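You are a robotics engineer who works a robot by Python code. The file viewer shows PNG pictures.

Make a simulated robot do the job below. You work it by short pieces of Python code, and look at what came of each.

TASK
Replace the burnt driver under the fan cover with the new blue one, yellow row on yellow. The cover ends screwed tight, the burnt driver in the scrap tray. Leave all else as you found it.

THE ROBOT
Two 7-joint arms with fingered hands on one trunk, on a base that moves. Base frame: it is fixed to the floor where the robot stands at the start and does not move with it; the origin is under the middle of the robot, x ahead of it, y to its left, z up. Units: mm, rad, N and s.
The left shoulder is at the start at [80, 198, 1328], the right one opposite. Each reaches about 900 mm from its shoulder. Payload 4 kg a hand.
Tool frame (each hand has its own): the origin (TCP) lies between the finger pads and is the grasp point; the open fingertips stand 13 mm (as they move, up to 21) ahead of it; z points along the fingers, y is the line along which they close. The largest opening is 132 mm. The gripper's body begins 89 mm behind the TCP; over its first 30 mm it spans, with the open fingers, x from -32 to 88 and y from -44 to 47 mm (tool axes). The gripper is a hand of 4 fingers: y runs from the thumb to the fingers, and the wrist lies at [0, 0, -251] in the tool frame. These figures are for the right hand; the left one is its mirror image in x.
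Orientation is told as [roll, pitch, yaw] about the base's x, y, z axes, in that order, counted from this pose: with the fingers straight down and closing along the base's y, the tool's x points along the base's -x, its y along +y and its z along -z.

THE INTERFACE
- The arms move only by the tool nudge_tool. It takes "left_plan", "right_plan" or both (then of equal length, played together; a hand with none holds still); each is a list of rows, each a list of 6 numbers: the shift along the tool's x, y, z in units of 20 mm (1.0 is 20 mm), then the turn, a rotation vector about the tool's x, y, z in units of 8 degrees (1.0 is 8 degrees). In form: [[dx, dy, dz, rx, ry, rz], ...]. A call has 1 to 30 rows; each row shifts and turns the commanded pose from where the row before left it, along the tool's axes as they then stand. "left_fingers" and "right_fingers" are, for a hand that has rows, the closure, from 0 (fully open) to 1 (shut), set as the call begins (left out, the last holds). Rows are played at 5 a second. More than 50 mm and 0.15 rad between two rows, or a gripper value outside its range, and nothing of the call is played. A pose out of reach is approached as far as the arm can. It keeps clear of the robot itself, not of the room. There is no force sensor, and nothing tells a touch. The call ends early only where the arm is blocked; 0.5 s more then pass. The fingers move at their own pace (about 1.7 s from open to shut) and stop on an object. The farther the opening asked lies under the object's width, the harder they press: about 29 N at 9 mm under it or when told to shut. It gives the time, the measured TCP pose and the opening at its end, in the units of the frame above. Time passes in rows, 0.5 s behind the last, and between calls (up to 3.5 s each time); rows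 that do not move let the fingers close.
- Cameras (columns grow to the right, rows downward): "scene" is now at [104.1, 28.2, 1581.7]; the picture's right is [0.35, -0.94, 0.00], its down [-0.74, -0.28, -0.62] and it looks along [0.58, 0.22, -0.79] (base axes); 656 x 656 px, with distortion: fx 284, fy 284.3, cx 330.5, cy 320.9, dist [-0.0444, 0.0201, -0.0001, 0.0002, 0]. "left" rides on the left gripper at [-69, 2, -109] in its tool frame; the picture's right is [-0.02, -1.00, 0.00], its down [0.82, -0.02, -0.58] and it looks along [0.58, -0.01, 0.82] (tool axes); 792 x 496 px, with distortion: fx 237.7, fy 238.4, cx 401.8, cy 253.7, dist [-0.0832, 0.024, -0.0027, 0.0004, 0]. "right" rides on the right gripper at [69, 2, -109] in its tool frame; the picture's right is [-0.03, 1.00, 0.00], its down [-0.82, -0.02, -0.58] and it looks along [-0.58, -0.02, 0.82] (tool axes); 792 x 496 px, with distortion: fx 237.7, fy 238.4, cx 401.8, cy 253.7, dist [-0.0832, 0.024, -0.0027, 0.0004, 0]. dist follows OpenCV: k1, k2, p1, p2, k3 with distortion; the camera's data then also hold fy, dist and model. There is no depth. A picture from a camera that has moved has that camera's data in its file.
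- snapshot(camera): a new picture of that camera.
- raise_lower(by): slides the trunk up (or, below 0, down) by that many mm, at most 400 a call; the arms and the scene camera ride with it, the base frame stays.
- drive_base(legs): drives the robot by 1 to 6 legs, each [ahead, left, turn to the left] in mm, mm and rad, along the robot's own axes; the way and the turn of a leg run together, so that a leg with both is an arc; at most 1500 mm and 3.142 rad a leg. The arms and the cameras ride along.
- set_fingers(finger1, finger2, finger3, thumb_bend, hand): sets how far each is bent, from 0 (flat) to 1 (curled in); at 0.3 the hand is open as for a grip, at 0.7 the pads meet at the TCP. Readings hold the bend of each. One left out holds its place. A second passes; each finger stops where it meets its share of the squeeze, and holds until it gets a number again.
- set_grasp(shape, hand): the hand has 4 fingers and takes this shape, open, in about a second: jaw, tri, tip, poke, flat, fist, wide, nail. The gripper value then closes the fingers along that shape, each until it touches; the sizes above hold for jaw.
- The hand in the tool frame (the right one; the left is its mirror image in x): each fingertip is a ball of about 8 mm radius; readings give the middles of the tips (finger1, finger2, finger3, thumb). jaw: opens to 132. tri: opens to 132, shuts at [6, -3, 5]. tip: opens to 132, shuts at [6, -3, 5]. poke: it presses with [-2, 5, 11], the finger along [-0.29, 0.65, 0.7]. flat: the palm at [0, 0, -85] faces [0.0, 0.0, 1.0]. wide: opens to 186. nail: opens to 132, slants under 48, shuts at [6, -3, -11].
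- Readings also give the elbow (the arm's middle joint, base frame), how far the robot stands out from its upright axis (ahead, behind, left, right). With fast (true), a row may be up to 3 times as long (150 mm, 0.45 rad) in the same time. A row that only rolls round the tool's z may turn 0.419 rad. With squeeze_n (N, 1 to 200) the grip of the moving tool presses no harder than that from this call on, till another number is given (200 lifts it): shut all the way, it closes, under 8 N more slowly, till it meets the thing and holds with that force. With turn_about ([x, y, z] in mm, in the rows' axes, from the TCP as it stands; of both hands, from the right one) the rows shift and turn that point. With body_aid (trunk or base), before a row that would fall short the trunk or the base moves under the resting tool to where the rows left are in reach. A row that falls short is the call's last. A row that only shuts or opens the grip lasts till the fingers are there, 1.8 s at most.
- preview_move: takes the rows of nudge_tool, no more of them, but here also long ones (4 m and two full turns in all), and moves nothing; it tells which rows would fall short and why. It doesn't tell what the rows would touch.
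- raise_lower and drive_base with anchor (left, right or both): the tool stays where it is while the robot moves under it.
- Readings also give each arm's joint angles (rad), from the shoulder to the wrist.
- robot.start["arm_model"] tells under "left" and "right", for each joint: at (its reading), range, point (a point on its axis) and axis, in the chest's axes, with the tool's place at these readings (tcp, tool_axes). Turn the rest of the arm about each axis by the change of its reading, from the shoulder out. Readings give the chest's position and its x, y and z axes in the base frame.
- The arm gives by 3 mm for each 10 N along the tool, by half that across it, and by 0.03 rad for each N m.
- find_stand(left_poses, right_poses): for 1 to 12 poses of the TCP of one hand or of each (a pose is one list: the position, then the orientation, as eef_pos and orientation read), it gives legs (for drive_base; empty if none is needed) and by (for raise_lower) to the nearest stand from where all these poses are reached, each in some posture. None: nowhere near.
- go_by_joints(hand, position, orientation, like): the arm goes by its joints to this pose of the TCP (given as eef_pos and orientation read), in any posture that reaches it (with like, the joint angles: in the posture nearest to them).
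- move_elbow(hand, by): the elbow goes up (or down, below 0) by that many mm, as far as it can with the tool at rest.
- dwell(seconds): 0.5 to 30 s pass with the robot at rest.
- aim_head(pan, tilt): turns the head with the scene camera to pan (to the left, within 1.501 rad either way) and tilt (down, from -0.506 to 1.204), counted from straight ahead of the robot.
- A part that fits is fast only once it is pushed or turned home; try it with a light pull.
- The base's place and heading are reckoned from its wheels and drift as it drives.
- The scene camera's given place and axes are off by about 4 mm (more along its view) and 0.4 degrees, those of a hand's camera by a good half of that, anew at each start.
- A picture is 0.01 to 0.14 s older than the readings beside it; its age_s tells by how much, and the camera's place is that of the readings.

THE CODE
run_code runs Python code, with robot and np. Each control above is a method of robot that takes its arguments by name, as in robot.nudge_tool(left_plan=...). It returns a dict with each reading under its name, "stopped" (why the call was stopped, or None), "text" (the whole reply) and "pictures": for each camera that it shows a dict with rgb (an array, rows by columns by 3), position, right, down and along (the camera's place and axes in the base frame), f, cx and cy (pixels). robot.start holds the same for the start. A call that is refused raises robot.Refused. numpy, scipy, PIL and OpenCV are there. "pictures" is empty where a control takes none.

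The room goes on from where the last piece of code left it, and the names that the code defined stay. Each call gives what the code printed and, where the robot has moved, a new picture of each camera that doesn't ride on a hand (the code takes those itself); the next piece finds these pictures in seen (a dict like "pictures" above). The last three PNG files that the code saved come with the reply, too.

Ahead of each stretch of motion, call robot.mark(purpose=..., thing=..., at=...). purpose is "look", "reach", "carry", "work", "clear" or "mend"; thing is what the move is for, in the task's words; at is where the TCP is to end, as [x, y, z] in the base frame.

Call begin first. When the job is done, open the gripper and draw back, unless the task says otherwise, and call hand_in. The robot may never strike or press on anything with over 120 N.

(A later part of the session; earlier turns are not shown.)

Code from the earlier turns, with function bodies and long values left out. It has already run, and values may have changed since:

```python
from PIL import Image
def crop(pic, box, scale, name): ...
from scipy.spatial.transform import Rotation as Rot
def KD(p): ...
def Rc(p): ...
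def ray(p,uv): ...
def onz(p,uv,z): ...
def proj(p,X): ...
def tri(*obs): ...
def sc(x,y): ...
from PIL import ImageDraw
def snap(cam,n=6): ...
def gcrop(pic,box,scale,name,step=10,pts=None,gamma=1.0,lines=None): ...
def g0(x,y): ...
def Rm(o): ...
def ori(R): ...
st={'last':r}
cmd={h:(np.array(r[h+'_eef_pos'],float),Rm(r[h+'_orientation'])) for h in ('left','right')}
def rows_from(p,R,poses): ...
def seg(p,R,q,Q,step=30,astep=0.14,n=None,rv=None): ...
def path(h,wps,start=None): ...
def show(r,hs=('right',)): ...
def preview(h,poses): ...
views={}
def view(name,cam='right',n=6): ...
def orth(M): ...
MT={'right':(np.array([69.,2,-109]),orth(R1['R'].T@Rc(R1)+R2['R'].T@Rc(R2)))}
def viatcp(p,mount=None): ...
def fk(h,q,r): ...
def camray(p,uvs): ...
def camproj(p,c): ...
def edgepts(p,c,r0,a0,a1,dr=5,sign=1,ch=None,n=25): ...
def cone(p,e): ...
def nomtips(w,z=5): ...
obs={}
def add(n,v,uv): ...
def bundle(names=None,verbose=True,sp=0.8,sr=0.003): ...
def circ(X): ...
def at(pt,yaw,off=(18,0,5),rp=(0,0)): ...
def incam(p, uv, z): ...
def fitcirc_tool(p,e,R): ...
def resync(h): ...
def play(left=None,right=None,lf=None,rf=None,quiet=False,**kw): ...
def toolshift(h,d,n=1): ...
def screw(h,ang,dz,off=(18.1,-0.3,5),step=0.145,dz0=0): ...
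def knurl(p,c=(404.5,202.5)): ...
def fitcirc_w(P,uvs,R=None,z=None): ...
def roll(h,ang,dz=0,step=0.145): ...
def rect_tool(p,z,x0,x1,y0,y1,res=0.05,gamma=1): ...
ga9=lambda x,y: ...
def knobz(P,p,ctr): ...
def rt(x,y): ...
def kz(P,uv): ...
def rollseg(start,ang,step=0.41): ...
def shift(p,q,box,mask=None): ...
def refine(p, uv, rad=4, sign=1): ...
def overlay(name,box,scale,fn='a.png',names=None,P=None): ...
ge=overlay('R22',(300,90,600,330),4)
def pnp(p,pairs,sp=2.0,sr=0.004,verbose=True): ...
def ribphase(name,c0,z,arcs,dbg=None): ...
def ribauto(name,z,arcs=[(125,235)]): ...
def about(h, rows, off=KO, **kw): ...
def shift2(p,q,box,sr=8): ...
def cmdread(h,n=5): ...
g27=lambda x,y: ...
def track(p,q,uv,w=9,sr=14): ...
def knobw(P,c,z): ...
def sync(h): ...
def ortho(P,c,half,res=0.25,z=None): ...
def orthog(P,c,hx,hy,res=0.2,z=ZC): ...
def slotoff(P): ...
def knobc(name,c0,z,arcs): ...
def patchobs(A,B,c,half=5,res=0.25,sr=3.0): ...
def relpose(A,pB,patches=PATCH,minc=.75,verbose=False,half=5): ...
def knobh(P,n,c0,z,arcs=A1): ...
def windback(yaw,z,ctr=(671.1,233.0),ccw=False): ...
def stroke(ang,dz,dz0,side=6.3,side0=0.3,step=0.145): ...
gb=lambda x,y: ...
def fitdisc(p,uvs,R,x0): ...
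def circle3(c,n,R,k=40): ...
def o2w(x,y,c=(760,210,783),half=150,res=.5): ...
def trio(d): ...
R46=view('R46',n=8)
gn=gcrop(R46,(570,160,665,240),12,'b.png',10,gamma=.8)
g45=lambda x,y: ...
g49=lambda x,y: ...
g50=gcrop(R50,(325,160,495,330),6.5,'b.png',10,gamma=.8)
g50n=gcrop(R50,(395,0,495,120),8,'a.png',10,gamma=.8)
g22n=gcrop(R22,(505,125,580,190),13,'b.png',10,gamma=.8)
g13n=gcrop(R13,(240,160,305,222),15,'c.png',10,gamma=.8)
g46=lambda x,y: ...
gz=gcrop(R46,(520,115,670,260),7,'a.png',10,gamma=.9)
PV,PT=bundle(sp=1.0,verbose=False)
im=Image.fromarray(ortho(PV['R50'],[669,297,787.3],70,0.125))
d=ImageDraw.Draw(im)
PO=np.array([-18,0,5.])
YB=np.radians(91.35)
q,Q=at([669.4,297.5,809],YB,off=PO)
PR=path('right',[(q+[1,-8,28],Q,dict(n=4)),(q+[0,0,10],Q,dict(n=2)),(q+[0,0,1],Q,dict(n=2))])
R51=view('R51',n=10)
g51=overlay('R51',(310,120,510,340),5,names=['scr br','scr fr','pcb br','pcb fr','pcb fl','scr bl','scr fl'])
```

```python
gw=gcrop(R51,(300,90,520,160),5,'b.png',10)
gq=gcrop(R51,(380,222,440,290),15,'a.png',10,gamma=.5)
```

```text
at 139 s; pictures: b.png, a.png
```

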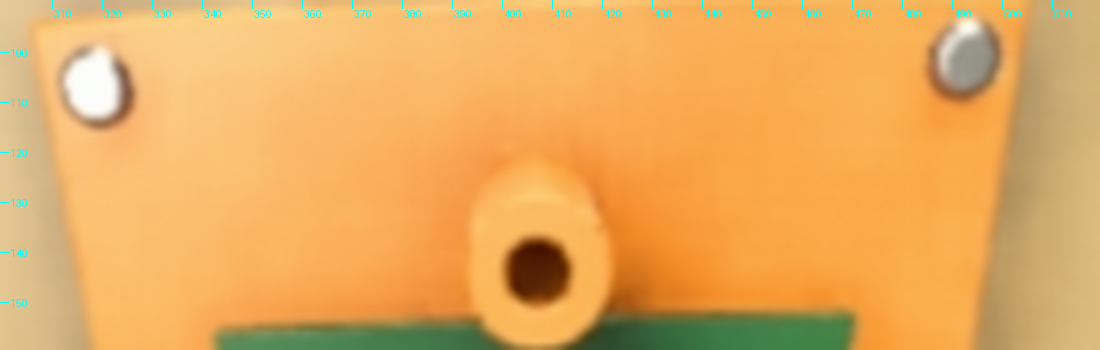

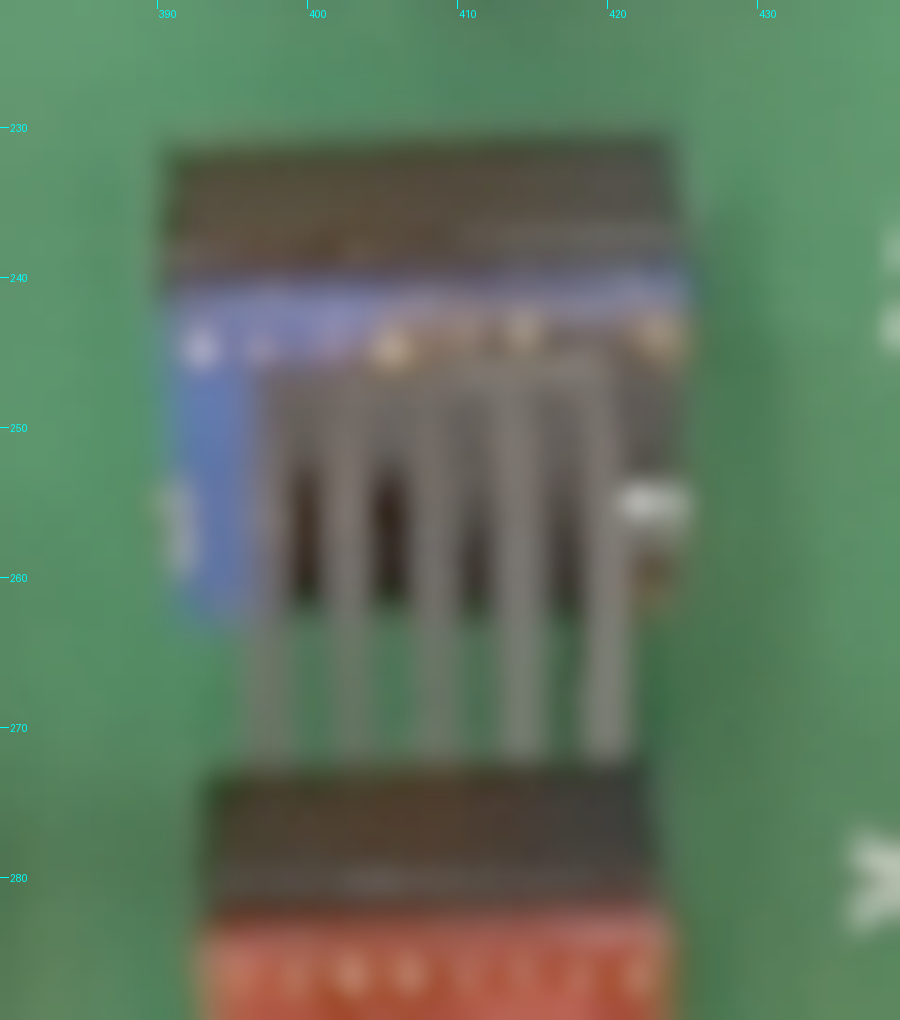

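```python
for n,b in [('scr br',gw(96,87)),('scr fr',gw(965,58)),('post',gw(538,271)),('pcb br',gw(216,331)),('pcb fr',gw(856,312)),('pcb fl',g51(709,886)),('pcb bl',g51(278,893)),('scr bl',g51(249,988)),('scr fl',g51(742,977)),
            ('sY bk',gq(163,150)),('sY fk',gq(675,133)),('sZ bk',g51(388,293)),('sZ fk',g51(586,285)),('sX bk',gq(203,778)),('sX fk',gq(648,762)),('Zhs by',g51(427,500)),('Zhs fy',g51(559,497)),('Xhs by',g51(449,960)),('Xhs fy',g51(547,958)),('capZ',g51(242,380)),('capY',g51(278,639))]: add(n,'R51',b)
for n,b in [('sY bk',(498,560)),('sY fk',(645,552)),('sZ bk',(484,343)),('sZ fk',(647,335)),('sX bk',(510,741)),('sX fk',(643,735)),('Zhs by',(522,528)),('Zhs fy',(630,523)),('Xhs by',(541,912)),('Xhs fy',(627,909)),('capZ',(362,424)),('capY',(385,628))]: add(n,'R50',g50(*b))
PV,PT=bundle(sp=1.0,verbose=False)
for n in PT:
    if 'R51' in obs[n]: print(n,PT[n],{v:round(float(np.linalg.norm(proj(PV[v],PT[n])[0]-uv)),1) for v,uv in obs[n].items() if v in ('R50','R51')})
P51=PV['R51']; print(P51['tcp'],ori(P51['R']),MT['right'][0])
for n,uv,z in [('sock bk',gq(163,150),787.3),('sock fk',gq(675,133),787.3),('pcb bk',gq(160,305),799.9),('pcb fk',gq(695,285),799.9),('hs by',gq(245,775),812.2),('hs fy',gq(632,765),812.2)]:
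    X=onz(P51,uv,z); print(n,X,P51['R'].T@(X-P51['tcp']))
```

```text
scr fr [629.36 218.62 786.34] {'R50': 0.1, 'R51': 0.2}
scr br [713.2  220.98 786.62] {'R50': 0.1, 'R51': 0.2}
pcb br [704.4  243.98 787.32] {'R50': 0.3, 'R51': 0.1}
pcb fr [636.81 242.38 787.24] {'R50': 0.2, 'R51': 0.6}
pcb fl [634.37 348.26 787.03] {'R50': 0.3, 'R51': 0.4}
scr bl [709.5  374.53 785.49] {'R50': 0.1, 'R51': 0.1}
scr fl [625.23 373.2  784.72] {'R50': 0.1, 'R51': 0.1}
pcb bl [700.7  344.31 792.49] {'R50': 0.0, 'R51': 0.0}
post [670.95 232.89 817.56] {'R50': 0.1, 'R51': 0.0}
sY bk [679.96 286.68 793.22] {'R51': 0.1, 'R50': 0.2}
sY fk [659.17 287.06 791.33] {'R51': 0.0, 'R50': 0.1}
sZ bk [681.04 255.86 788.28] {'R51': 0.1, 'R50': 0.2}
sZ fk [659.52 254.63 789.54] {'R51': 0.1, 'R50': 0.1}
sX bk [678.79 312.94 801.11] {'R51': 0.0, 'R50': 0.0}
sX fk [658.38 321.79 789.61] {'R51': 0.2, 'R50': 0.3}
Zhs by [676.45 267.69 814.85] {'R51': 0.0, 'R50': 0.0}
Zhs fy [663.52 267.75 814.15] {'R51': 0.1, 'R50': 0.2}
Xhs by [674.83 340.41 808.97] {'R51': 0.1, 'R50': 0.1}
Xhs fy [661.33 342.1  807.18] {'R51': 0.1, 'R50': 0.1}
capZ [696.6  262.33 797.3 ] {'R51': 0.2, 'R50': 0.2}
capY [696.75 299.74 790.78] {'R51': 0.1, 'R50': 0.1}
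[670.46 279.52 814.8 ] [ 0.   -0.    1.59] [  64.6    -1.35 -103.67]
sock bk [680.34 290.11 787.3 ] [-10.33 -10.11  27.51]
sock fk [658.75 289.35 787.3 ] [-10.06  11.49  27.52]
pcb bk [679.98 289.85 799.9 ] [-10.09  -9.75  14.91]
pcb fk [659.   288.99 799.9 ] [-9.71 11.25 14.92]
hs by [676.64 303.51 812.2 ] [-23.84  -6.72   2.63]
hs fy [661.67 303.07 812.2 ] [-23.74   8.25   2.63]
at 139 s; pictures: none, as the robot has not moved
```

```python
for n in ('sY bk','sY fk','sZ bk','sZ fk','sX bk','sX fk','Zhs by','Zhs fy','Xhs by','Xhs fy','capZ','capY','pcb bl'): obs.pop(n)
r=play(right=toolshift('right',[-0.2,0.7,0.6]),quiet=True)
r=robot.set_fingers(finger2=0.72,finger3=0.72,hand='right'); st['last']=r; show(r)
R52=view('R52',n=10); g52=overlay('R52',(310,120,510,340),5,names=['scr br','scr fr','pcb br','pcb fr','pcb fl','scr bl','scr fl'])
burnt_cmd=cmd['right']; print(cmdread('right'))
```

```text
t 140.9 stopped None
right [669.1, 281.7, 815.1] [-0.001, -0.003, 1.593] w 59.2 bend [0.52, 0.67, 0.67, 0.52] 
 tips [[18.5, 36.8, 4.8], [-18.5, 12.0, 6.2], [-17.6, -12.9, 6.0], [19.8, -36.3, 5.9]] 
 q [-0.466, 0.257, 0.459, 0.998, 2.417, 2.115, -0.286] elbow [390.1, 141.9, 1061.0] 
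 cmd [669.12 279.69 814.4 ] [0.0, 0.0, 1.594]
{'pcb br': [339.7, 151.4], 'pcb fr': [468.5, 147.9], 'pcb fl': [450.2, 294.0], 'scr bl': [357.6, 315.0], 'scr fl': [456.9, 312.9]}
[669.14 280.4  814.98]
at 141 s; pictures: scene, a.png
```

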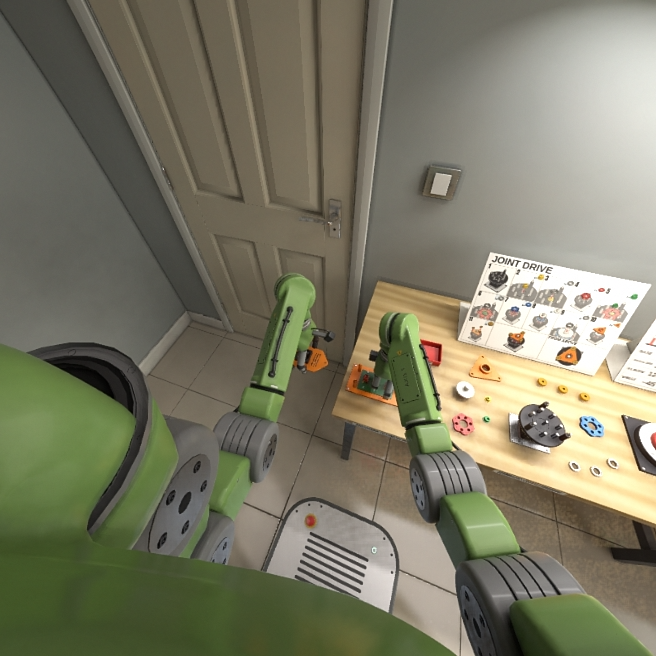

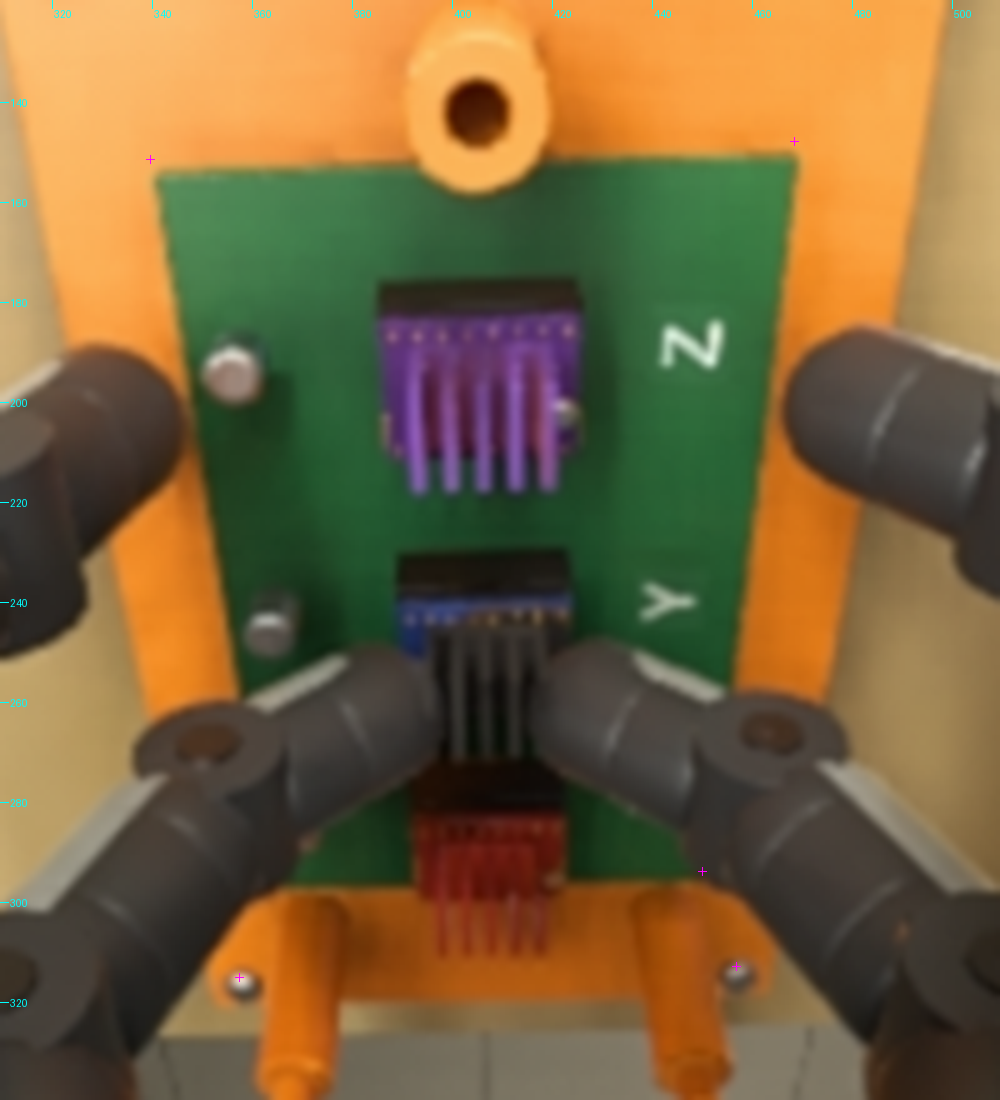

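```python
robot.mark(purpose="work",thing="burnt driver",at=[669.1,279.7,830.4])
r=play(right=toolshift('right',[0,0,-16],n=8))
R53=view('R53',n=10); g53=overlay('R53',(310,120,510,340),5,names=['scr br','scr fr','pcb br','pcb fr','pcb fl','scr bl','scr fl'])
gq53=gcrop(R53,(375,205,440,290),12,'b.png',10,gamma=.5)
```

```text
t 143.0 stopped None
right [667.5, 280.1, 830.8] [0.003, -0.004, 1.593] w 59.2 bend [0.52, 0.71, 0.71, 0.52] 
 tips [[18.5, 36.8, 4.8], [-18.6, 4.6, 2.7], [-18.0, -6.4, 4.1], [19.8, -36.3, 5.9]] 
 q [-0.463, 0.243, 0.503, 1.011, 2.381, 2.183, -0.328] elbow [392.2, 141.2, 1062.1] 
 cmd [669.12 279.69 830.4 ] [0.0, 0.0, 1.594]
{'pcb br': [342.8, 148.4], 'pcb fr': [458.7, 145.0], 'pcb fl': [444.7, 281.7], 'scr bl': [358.3, 302.7], 'scr fl': [451.4, 300.5]}
at 143 s; pictures: scene, a.png, b.png
```

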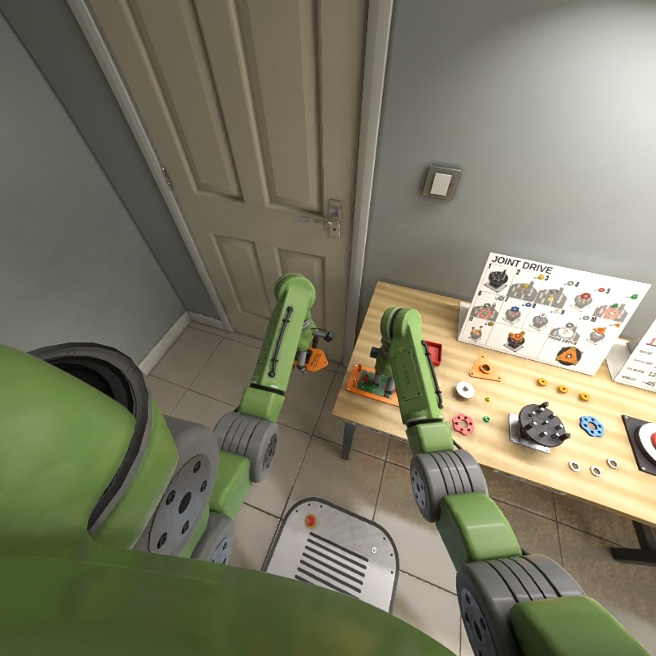

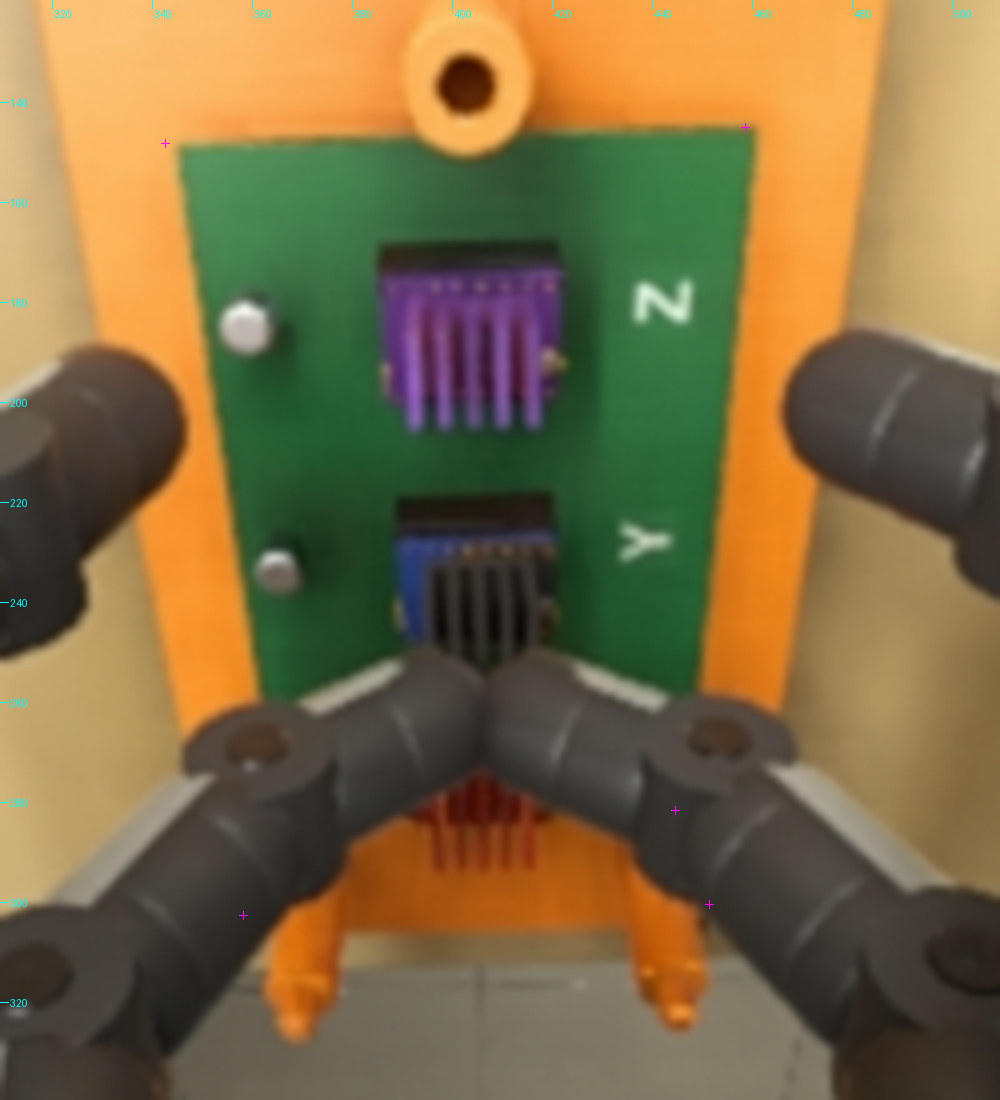

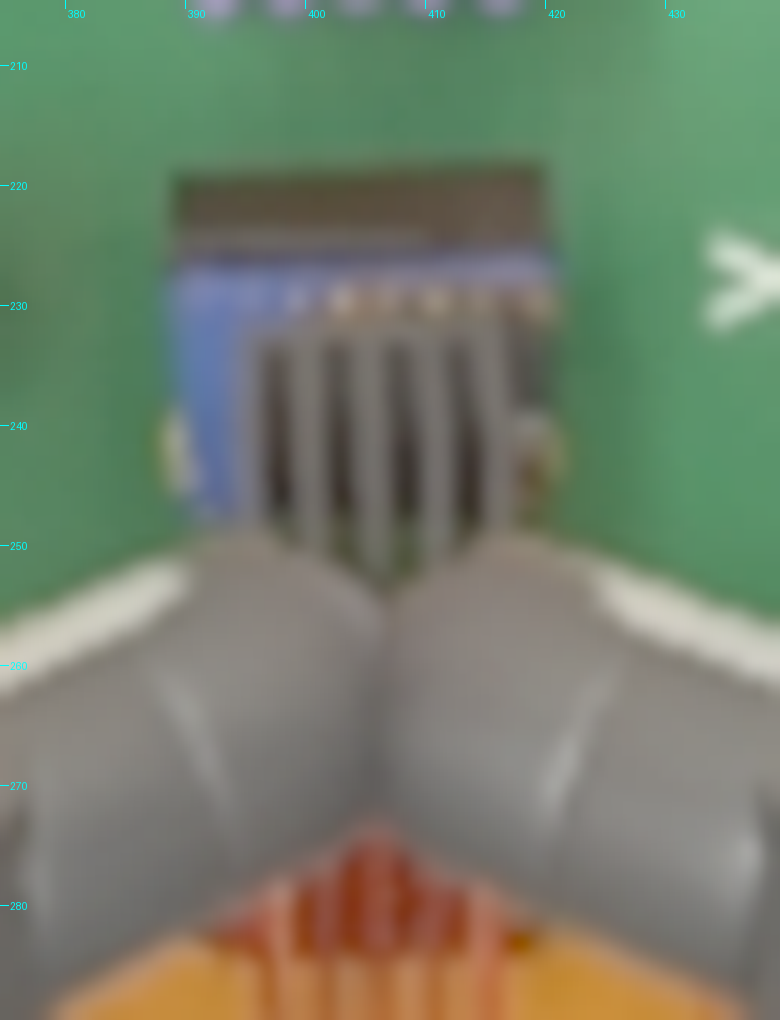

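```python
PO1=np.array([18,0,5.])
def tilted(pt,heading,tilt=30,off=PO1):
    R=Rot.from_euler('z',heading,degrees=True).as_matrix()@Rot.from_euler('x',tilt,degrees=True).as_matrix()@Rm([0,0,np.pi/2])
    return np.array(pt,float)-R@np.array(off,float),R
sync('right')
q,Q=tilted([669.3,297.4,808.3],1.35)
PR=path('right',[(q+[0,-3,14],Q,dict(n=5)),(q,Q,dict(n=3))])
print(preview('right',PR),q)
robot.mark(purpose="mend",thing="burnt driver",at=[float(x) for x in q])
r=play(right=PR,rf=0.65)
FIX=['scr br','scr fr','pcb br','pcb fr','pcb fl','scr bl','scr fl','post']
R54=view('R54',n=10); g54=overlay('R54',(280,60,530,290),4.5,names=FIX)
```

```text
right hand would fall short: row 5, 8 (row 5: joint 5 at its end (1 is at the shoulder); short by 4.0 mm and 0.105 rad; another posture of the arm reaches the last pose; with body_aid the robot looks for a place from which the rows are in reach)
right fingertips at the last pose, as now bent (base frame): [[632.0, 296.0, 809.0], [663.0, 327.0, 828.0], [675.0, 328.0, 827.0], [706.0, 297.0, 808.0]] [668.99 310.48 821.63]
NOTE {'right hand out of reach, approached as far as the arm can': 'row 5 (row 5: joint 5 at its end (1 is at the shoulder); short by 5.0 mm and 0.105 rad)'}
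STOPPED None
t 144.3 stopped None
right [668.2, 301.7, 836.6] [0.003, -0.427, 1.594] w 46.5 bend [0.56, 0.56, 0.56, 0.55] 
 tips [[17.3, 31.2, 5.0], [-17.1, 31.0, 4.9], [-18.2, -31.0, 5.3], [19.2, -30.7, 4.5]] 
 q [-0.302, 0.183, 0.412, 1.208, 2.862, 2.058, -0.351] elbow [375.2, 106.1, 1030.6] 
 cmd [668.2 301.7 836.6] [0.003, -0.427, 1.594]
{'pcb br': [322.1, 69.5], 'pcb fr': [480.9, 64.6], 'pcb fl': [446.8, 220.3], 'scr bl': [357.2, 238.4], 'scr fl': [452.1, 235.8], 'post': [401.5, 69.2]}
at 144 s; pictures: scene, a.png
```

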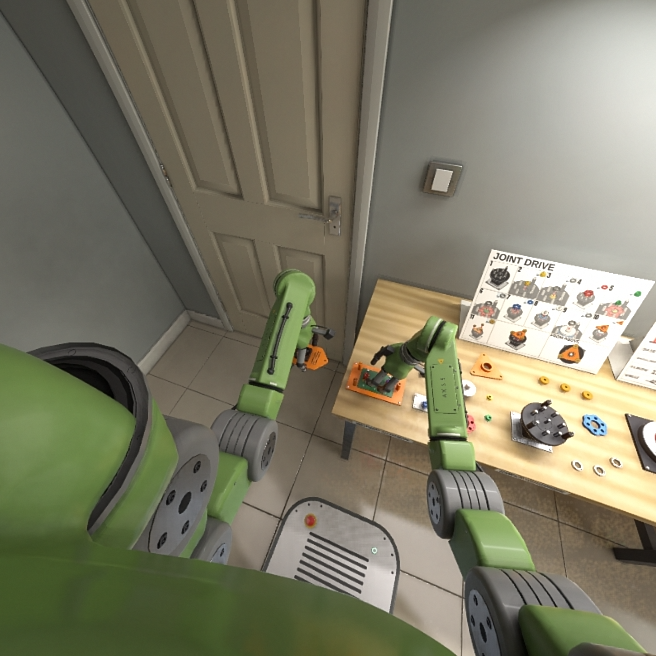

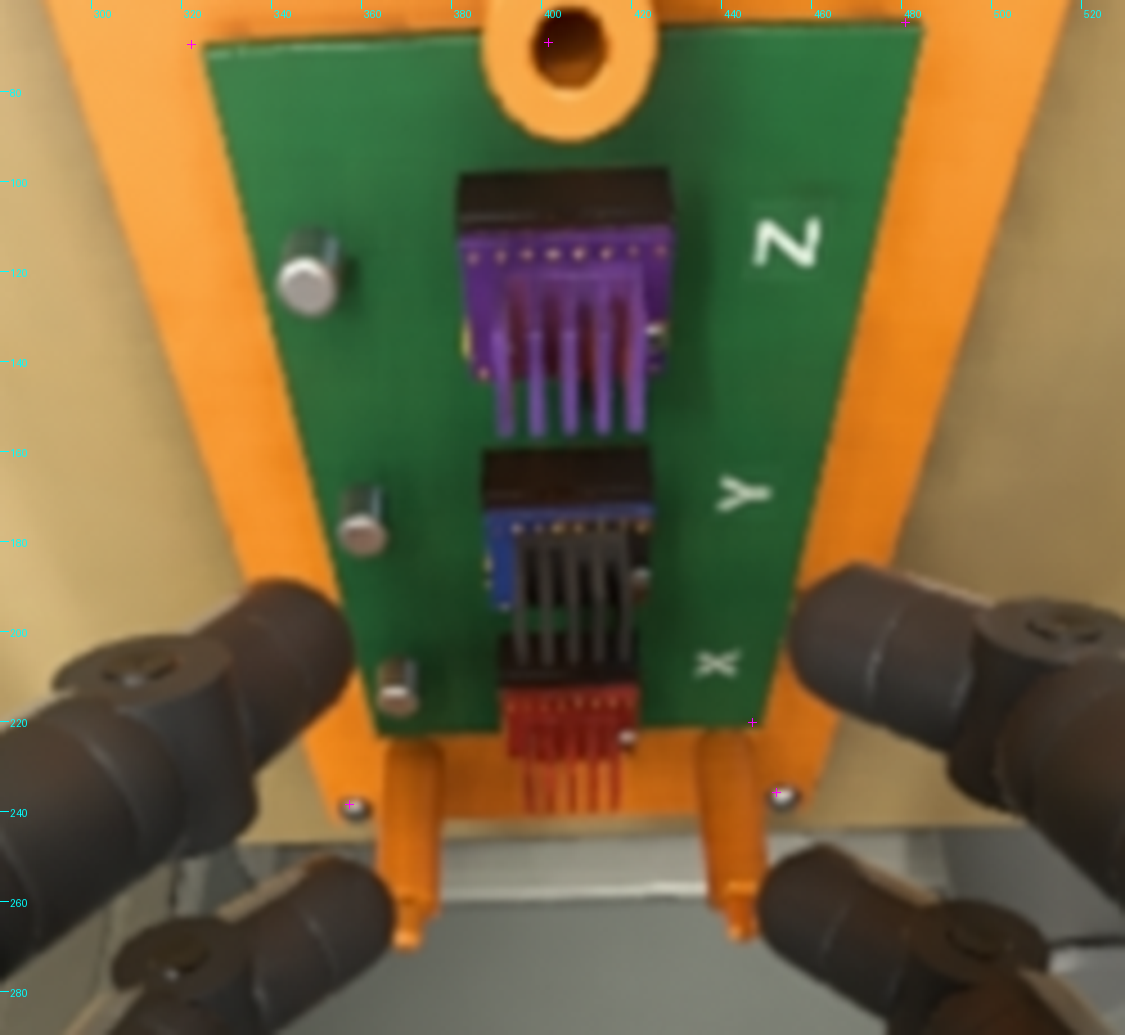

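```python
r=robot.raise_lower(by=-80,anchor='both'); st['last']=r; resync('right'); resync('left'); show(r,('left','right')); print(r['chest position'])
sync('right')
q,Q=tilted([669.3,297.4,808.3],1.35)
PR=path('right',[(q+[0,-1,7],Q,dict(n=2)),(q,Q,dict(n=2))])
print(preview('right',PR))
print(preview('right',PR+path('right',[(q+[0,0,30],Q,dict(n=2))],start=PR[-1])))
```

```text
t 146.3 stopped None
left [628.9, 511.5, 890.5] [-0.001, -0.003, -1.528] w 66.7 bend [0.5, 0.5, 0.5, 0.49] 
 tips [[-17.4, 39.1, 4.9], [18.6, 41.3, 4.5], [18.3, -42.0, 5.2], [-18.7, -41.7, 5.7]] 
 q [0.14, -0.375, 1.501, 0.883, 1.136, -2.681, 1.042] elbow [336.4, 473.0, 1046.8] 
 cmd [628.9 511.5 890.5] [-0.001, -0.003, -1.528]
right [668.2, 302.1, 836.4] [0.003, -0.427, 1.594] w 46.5 bend [0.56, 0.56, 0.56, 0.55] 
 tips [[17.3, 31.2, 5.0], [-17.1, 31.0, 4.9], [-18.2, -31.0, 5.3], [19.2, -30.7, 4.5]] 
 q [-0.304, 0.248, 0.386, 1.389, 2.672, 2.386, -0.464] elbow [391.9, 108.1, 963.8] 
 cmd [668.2 302.1 836.4] [0.003, -0.427, 1.594]
[154.5, 260.7, 1242.2]
every row is in reach
right fingertips at the last pose, as now bent (base frame): [[638.0, 297.0, 808.0], [638.0, 328.0, 826.0], [700.0, 329.0, 826.0], [700.0, 297.0, 808.0]]
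every row is in reach
right fingertips at the last pose, as now bent (base frame): [[638.0, 297.0, 838.0], [638.0, 328.0, 856.0], [699.0, 329.0, 856.0], [700.0, 297.0, 838.0]]
at 146 s; pictures: scene
```

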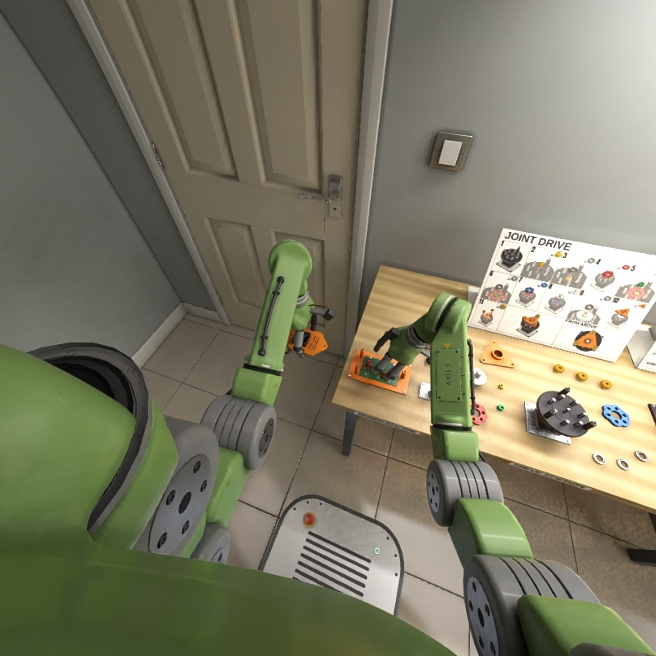

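```python
def go(h,P,**kw):
    t=preview(h,P[:30])
    if not t.startswith('every row'): print('NOT PLAYED',t); return None
    return play(**{h:P},**kw)
TILT=27
q,Q=tilted([669.5,297.4,808.3],1.35,TILT)
PR=path('right',[(q+[0,-1,7],Q,dict(n=2)),(q,Q,dict(n=2))])
robot.mark(purpose="reach",thing="burnt driver",at=[float(x) for x in q])
r=go('right',PR,rf=0.72)
R55=view('R55',n=10); g55=overlay('R55',(280,40,530,290),4.5,names=FIX)
```

```text
t 147.6 stopped None
right [669.0, 311.8, 821.0] [0.004, -0.47, 1.594] w 37.5 bend [0.59, 0.59, 0.59, 0.59] 
 tips [[18.5, 26.0, 4.9], [-18.3, 25.0, 5.2], [-18.0, -26.4, 5.1], [18.8, -26.1, 5.6]] 
 q [-0.302, 0.26, 0.335, 1.401, 2.761, 2.314, -0.417] elbow [391.3, 110.8, 953.3] 
 cmd [669.18 311.16 820.93] [0.0, -0.471, 1.594]
{'pcb br': [306.1, 55.0], 'pcb fr': [503.1, 48.9], 'pcb fl': [452.6, 225.6], 'scr bl': [354.5, 243.5], 'scr fl': [457.5, 240.6], 'post': [406.2, 55.0]}
at 148 s; pictures: scene, a.png
```

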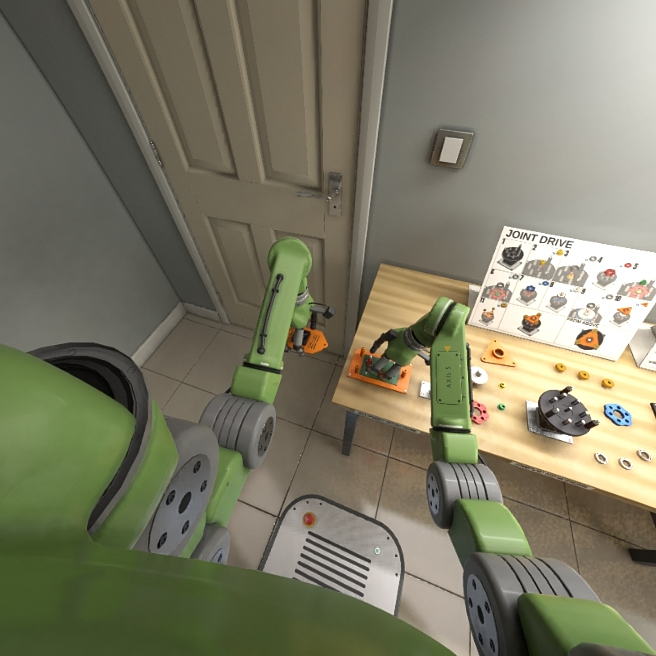

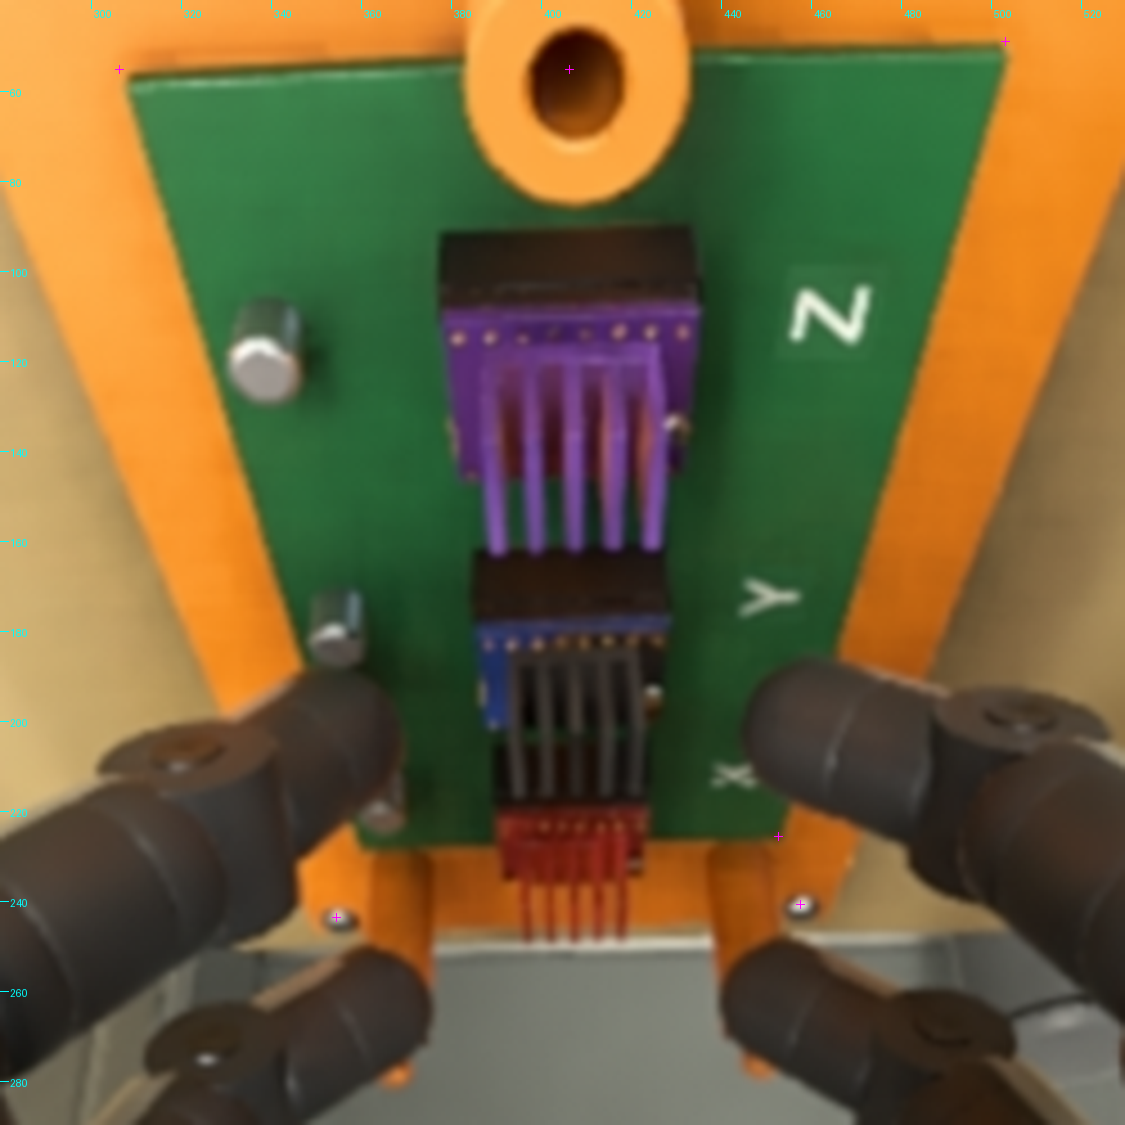

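```python
for n,b in [('pcb br',(130,90)),('pcb fr',(1008,57)),('post',(577,84)),('pcb fl',(784,840)),('pcb bl',(361,848)),('scr bl',(340,919)),('scr fl',(801,908)),('Zhs by',(498,556)),('Zhs fy',(652,550)),('Yhs by',(518,798)),('Yhs fy',(637,793)),('Ydot b',(489,645)),('Ydot f',(657,639)),('Zdot b',(458,338)),('Zdot f',(683,332)),('sZ bk',(441,235)),('sZ fk',(692,226)),('sY bk',(473,551)),('capZ',(266,370)),('Z',(830,315)),('Y',(768,597))]: add(n,'R55',g55(*b))
for n,b in [('pcb bl',g51(278,893)),('Zhs by',g51(427,500)),('Zhs fy',g51(559,497)),('Yhs by',gq(270,775)),('Yhs fy',gq(606,765)),('Ydot b',gq(200,348)),('Ydot f',gq(660,337)),('Zdot b',g51(399,343)),('Zdot f',g51(575,337)),('sZ bk',g51(388,293)),('sZ fk',g51(586,285)),('sY bk',gq(163,150)),('capZ',g51(242,380)),('Z',g51(699,351)),('Y',g51(672,607))]: add(n,'R51',b)
PV,PT=bundle(sp=1.0,verbose=False)
for n in PT:
    if 'R55' in obs[n]: print(n,PT[n],{v:round(float(np.linalg.norm(proj(PV[v],PT[n])[0]-uv)),1) for v,uv in obs[n].items() if v in ('R50','R51','R55')})
P55=PV['R55']; print(P55['tcp'],np.round(ori(P55['R']),4),MT['right'][0],'pinch',P55['tcp']+P55['R']@PO1)
```

```text
pcb br [704.34 244.1  787.59] {'R50': 0.5, 'R51': 0.3, 'R55': 0.4}
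pcb fr [636.77 242.41 787.27] {'R50': 0.2, 'R51': 0.4, 'R55': 0.2}
pcb fl [634.24 348.17 787.14] {'R50': 0.3, 'R51': 0.6, 'R55': 0.5}
scr bl [709.63 374.73 785.17] {'R50': 0.3, 'R51': 0.2, 'R55': 0.3}
scr fl [625.3  373.31 784.71] {'R50': 0.1, 'R51': 0.2, 'R55': 0.3}
post [670.91 233.24 815.98] {'R50': 0.5, 'R51': 0.1, 'R55': 0.1}
pcb bl [702.42 352.05 784.94] {'R55': 0.1, 'R51': 0.1}
Zhs by [676.57 269.24 811.92] {'R55': 0.0, 'R51': 0.0}
Zhs fy [663.47 269.25 811.32] {'R55': 0.2, 'R51': 0.2}
Yhs by [675.72 305.01 810.44] {'R55': 0.0, 'R51': 0.0}
Yhs fy [662.28 304.87 810.05] {'R55': 0.3, 'R51': 0.4}
Ydot b [678.52 292.18 799.46] {'R55': 0.0, 'R51': 0.0}
Ydot f [660.21 292.07 798.93] {'R55': 0.0, 'R51': 0.1}
Zdot b [679.51 257.59 799.52] {'R55': 0.0, 'R51': 0.0}
Zdot f [661.41 256.64 800.45] {'R55': 0.1, 'R51': 0.2}
sZ bk [681.39 257.1  784.58] {'R55': 0.0, 'R51': 0.1}
sZ fk [659.3  255.97 785.5 ] {'R55': 0.3, 'R51': 0.4}
sY bk [680.42 290.63 786.46] {'R55': 0.0, 'R51': 0.0}
capZ [697.26 263.79 793.58] {'R55': 0.0, 'R51': 0.0}
Z [645.85 263.09 786.83] {'R55': 0.1, 'R51': 0.1}
Y [645.47 297.9  786.34] {'R55': 0.0, 'R51': 0.0}
[669.53 310.85 820.95] [ 0.   -0.47  1.59] [  64.62   -1.34 -103.7 ] pinch [669.81 297.06 808.35]
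at 148 s; pictures: none, as the robot has not moved
```

```python
def wshift(h,d,n=1):
    p,R=cmd[h]; return seg(p,R,p+np.array(d,float),R,n=n)
r=play(right=wshift('right',[-0.4,1.0,-0.5]),quiet=True)
r=play(right=[cmd['right']]*6,rf=1.0)
R56=view('R56',n=10); g56=overlay('R56',(280,40,530,290),4.5,names=FIX)
burnt_cmd=cmd['right']; print(cmdread('right'))
```

```text
t 150.7 stopped None
right [668.3, 314.3, 821.2] [0.003, -0.471, 1.594] w 7.4 bend [0.68, 0.72, 0.72, 0.67] 
 tips [[18.3, 12.2, 4.6], [-17.9, 3.9, 2.8], [-17.1, -5.3, 4.1], [18.8, -11.6, 4.0]] 
 q [-0.305, 0.26, 0.332, 1.4, 2.765, 2.309, -0.41] elbow [388.9, 108.3, 953.6] 
 cmd [668.78 312.16 820.43] [0.0, -0.471, 1.594]
{'pcb br': [301.8, 46.9], 'pcb fl': [452.6, 223.3], 'scr bl': [353.1, 241.4], 'scr fl': [457.3, 238.8], 'post': [403.2, 41.1]}
[668.73 312.4  820.69]
at 151 s; pictures: scene, a.png
```

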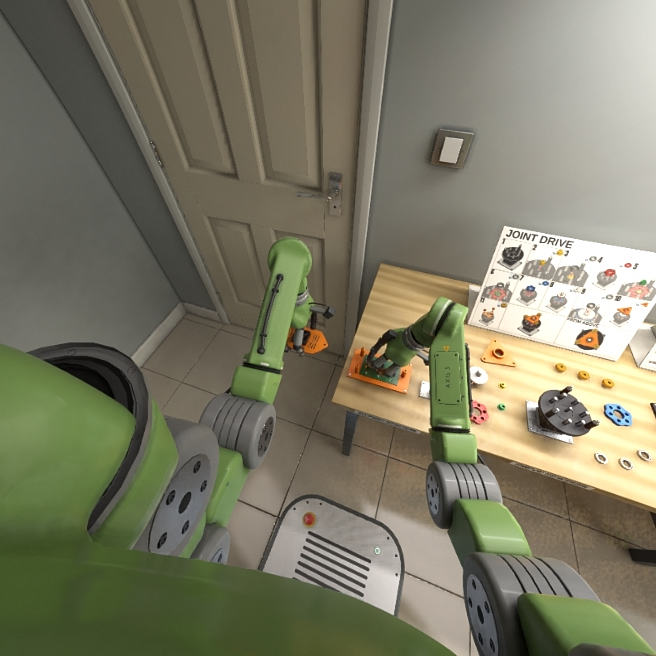

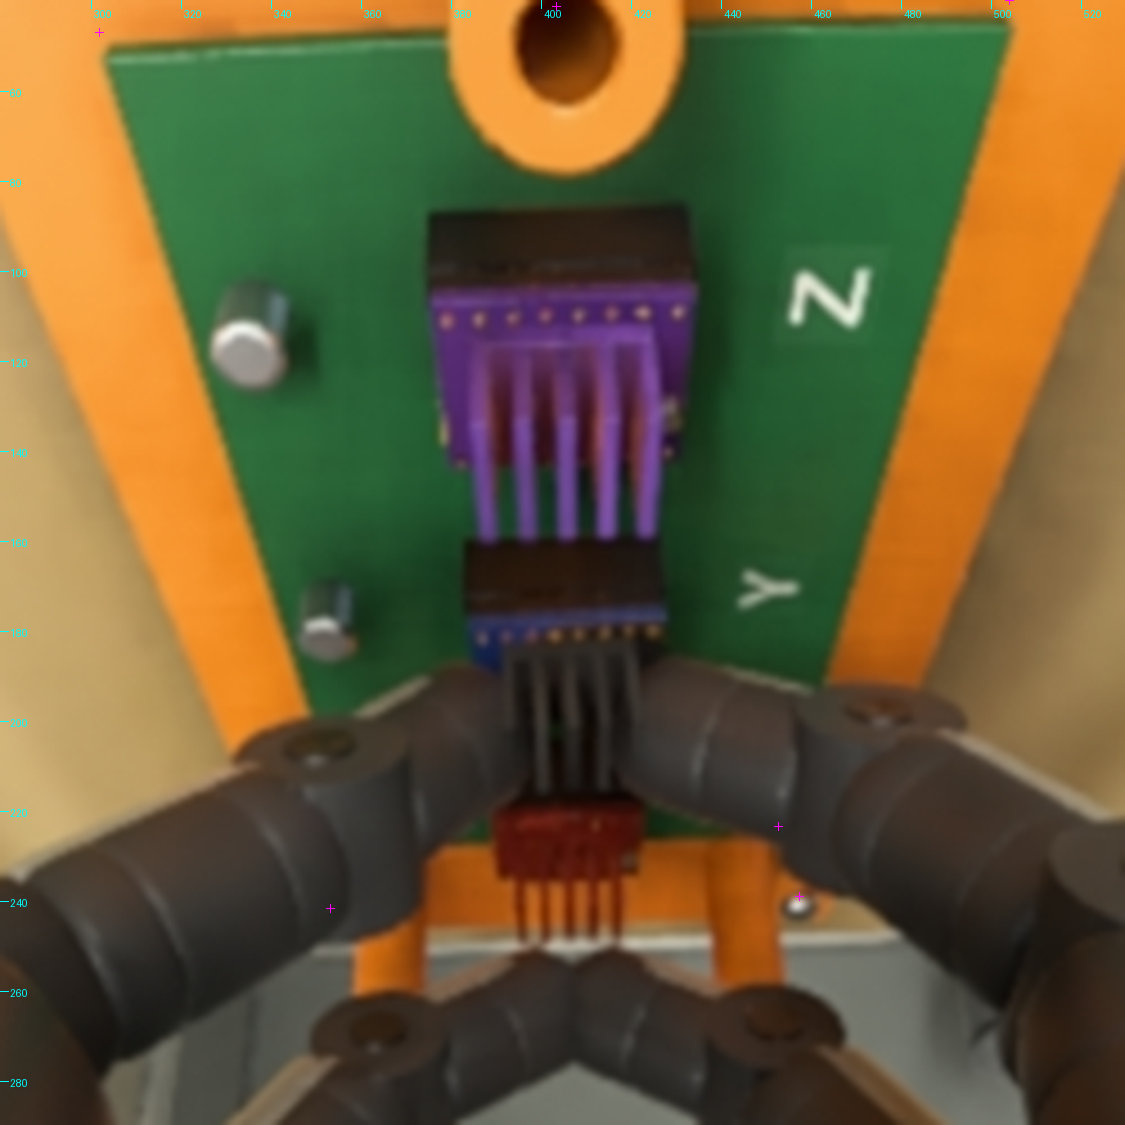

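```python
robot.mark(purpose="work",thing="burnt driver",at=[668.8,312.2,836])
r=play(right=wshift('right',[0,0,6],n=4))
R57=view('R57',n=10); g57=overlay('R57',(280,40,530,290),4.5,names=FIX)
for n,b in [('Y pcb',(382,172,430,186)),('Y sock',(380,156,432,166)),('Z',(370,82,440,120)),('label Y',(440,162,462,180))]: print(n,shift2(R56,R57,b,sr=14))
```

```text
t 152.0 stopped None
right [669.0, 311.8, 824.9] [0.001, -0.479, 1.594] w 7.4 bend [0.68, 0.72, 0.72, 0.67] 
 tips [[18.3, 12.2, 4.6], [-17.9, 3.9, 2.8], [-17.1, -5.3, 4.1], [18.5, -11.4, 3.6]] 
 q [-0.3, 0.255, 0.34, 1.41, 2.765, 2.32, -0.417] elbow [388.0, 110.5, 950.4] 
 cmd [668.78 312.16 826.43] [0.0, -0.471, 1.594]
{'pcb br': [307.8, 50.5], 'pcb fr': [501.4, 43.7], 'pcb fl': [452.5, 220.6], 'scr bl': [355.0, 238.3], 'scr fl': [457.1, 235.9], 'post': [405.5, 47.8]}
Y pcb [ 1.06 -1.01]
Y sock [ 1.82 -3.79]
Z [ 1.93 -2.18]
label Y [ 0.73 -3.28]
at 152 s; pictures: scene, a.png
```

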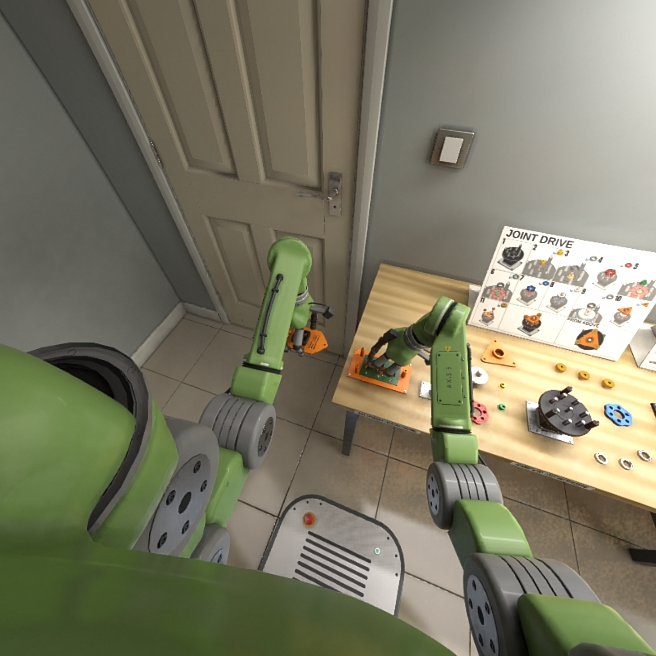

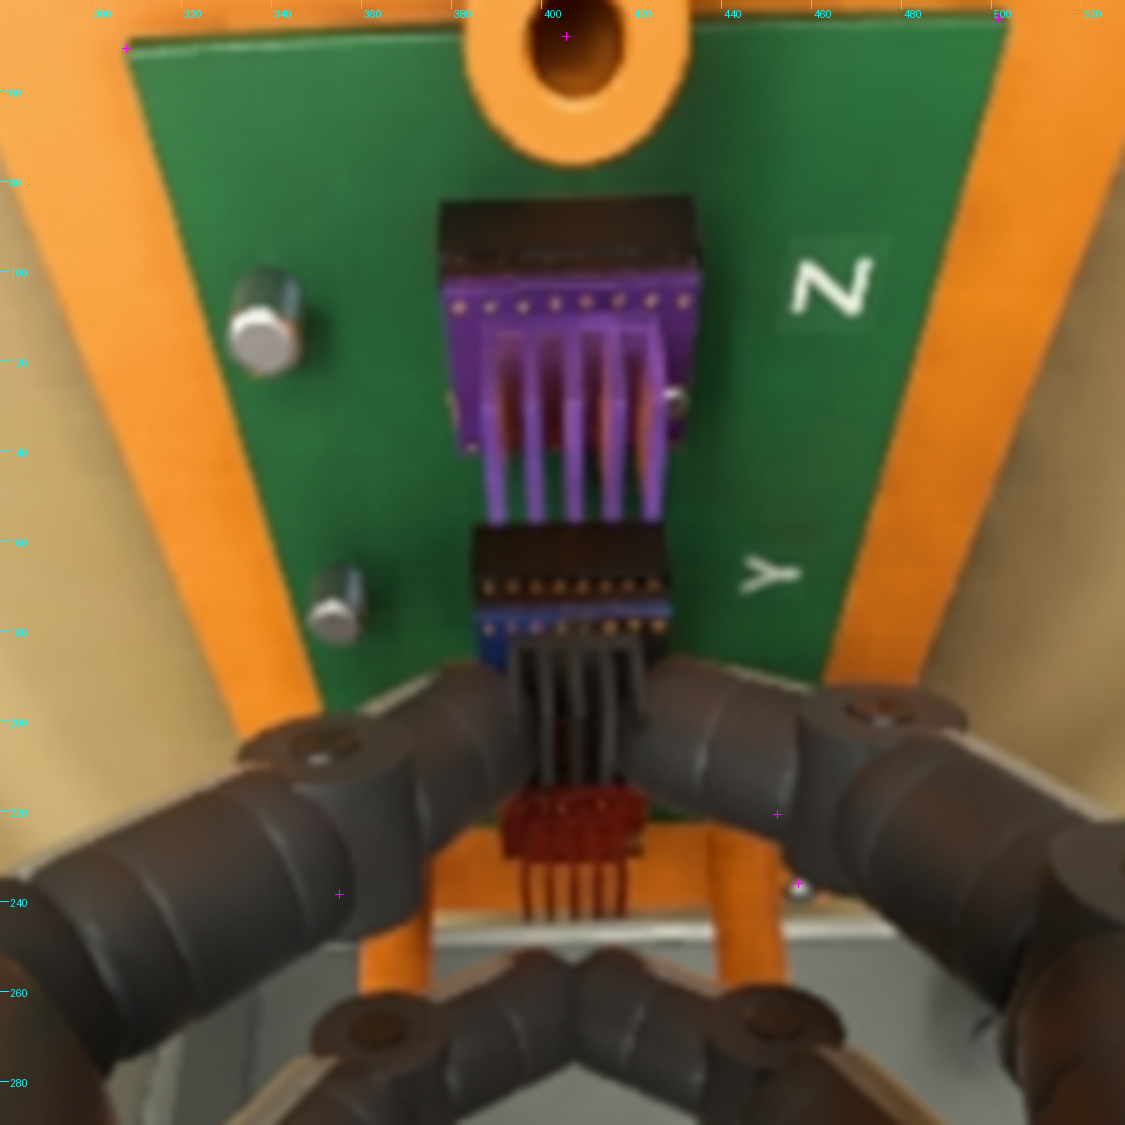

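```python
r=play(right=wshift('right',[0,0,12],n=6))
R58=view('R58',n=10); g58=overlay('R58',(280,40,530,290),4.5,names=FIX)
gq58=gcrop(R58,(370,135,445,230),11,'b.png',10,gamma=.55)
```

```text
t 153.4 stopped None
right [667.5, 312.5, 838.8] [-0.001, -0.475, 1.598] w 7.5 bend [0.68, 0.72, 0.72, 0.67] 
 tips [[18.3, 12.2, 4.6], [-17.9, 3.9, 2.8], [-17.1, -5.3, 4.1], [18.5, -11.4, 3.6]] 
 q [-0.304, 0.255, 0.368, 1.417, 2.724, 2.375, -0.438] elbow [392.0, 110.5, 957.8] 
 cmd [668.78 312.16 838.43] [0.0, -0.471, 1.594]
{'pcb fl': [448.5, 205.3], 'scr bl': [354.3, 224.1], 'scr fl': [453.4, 222.0]}
at 153 s; pictures: scene, a.png, b.png
```

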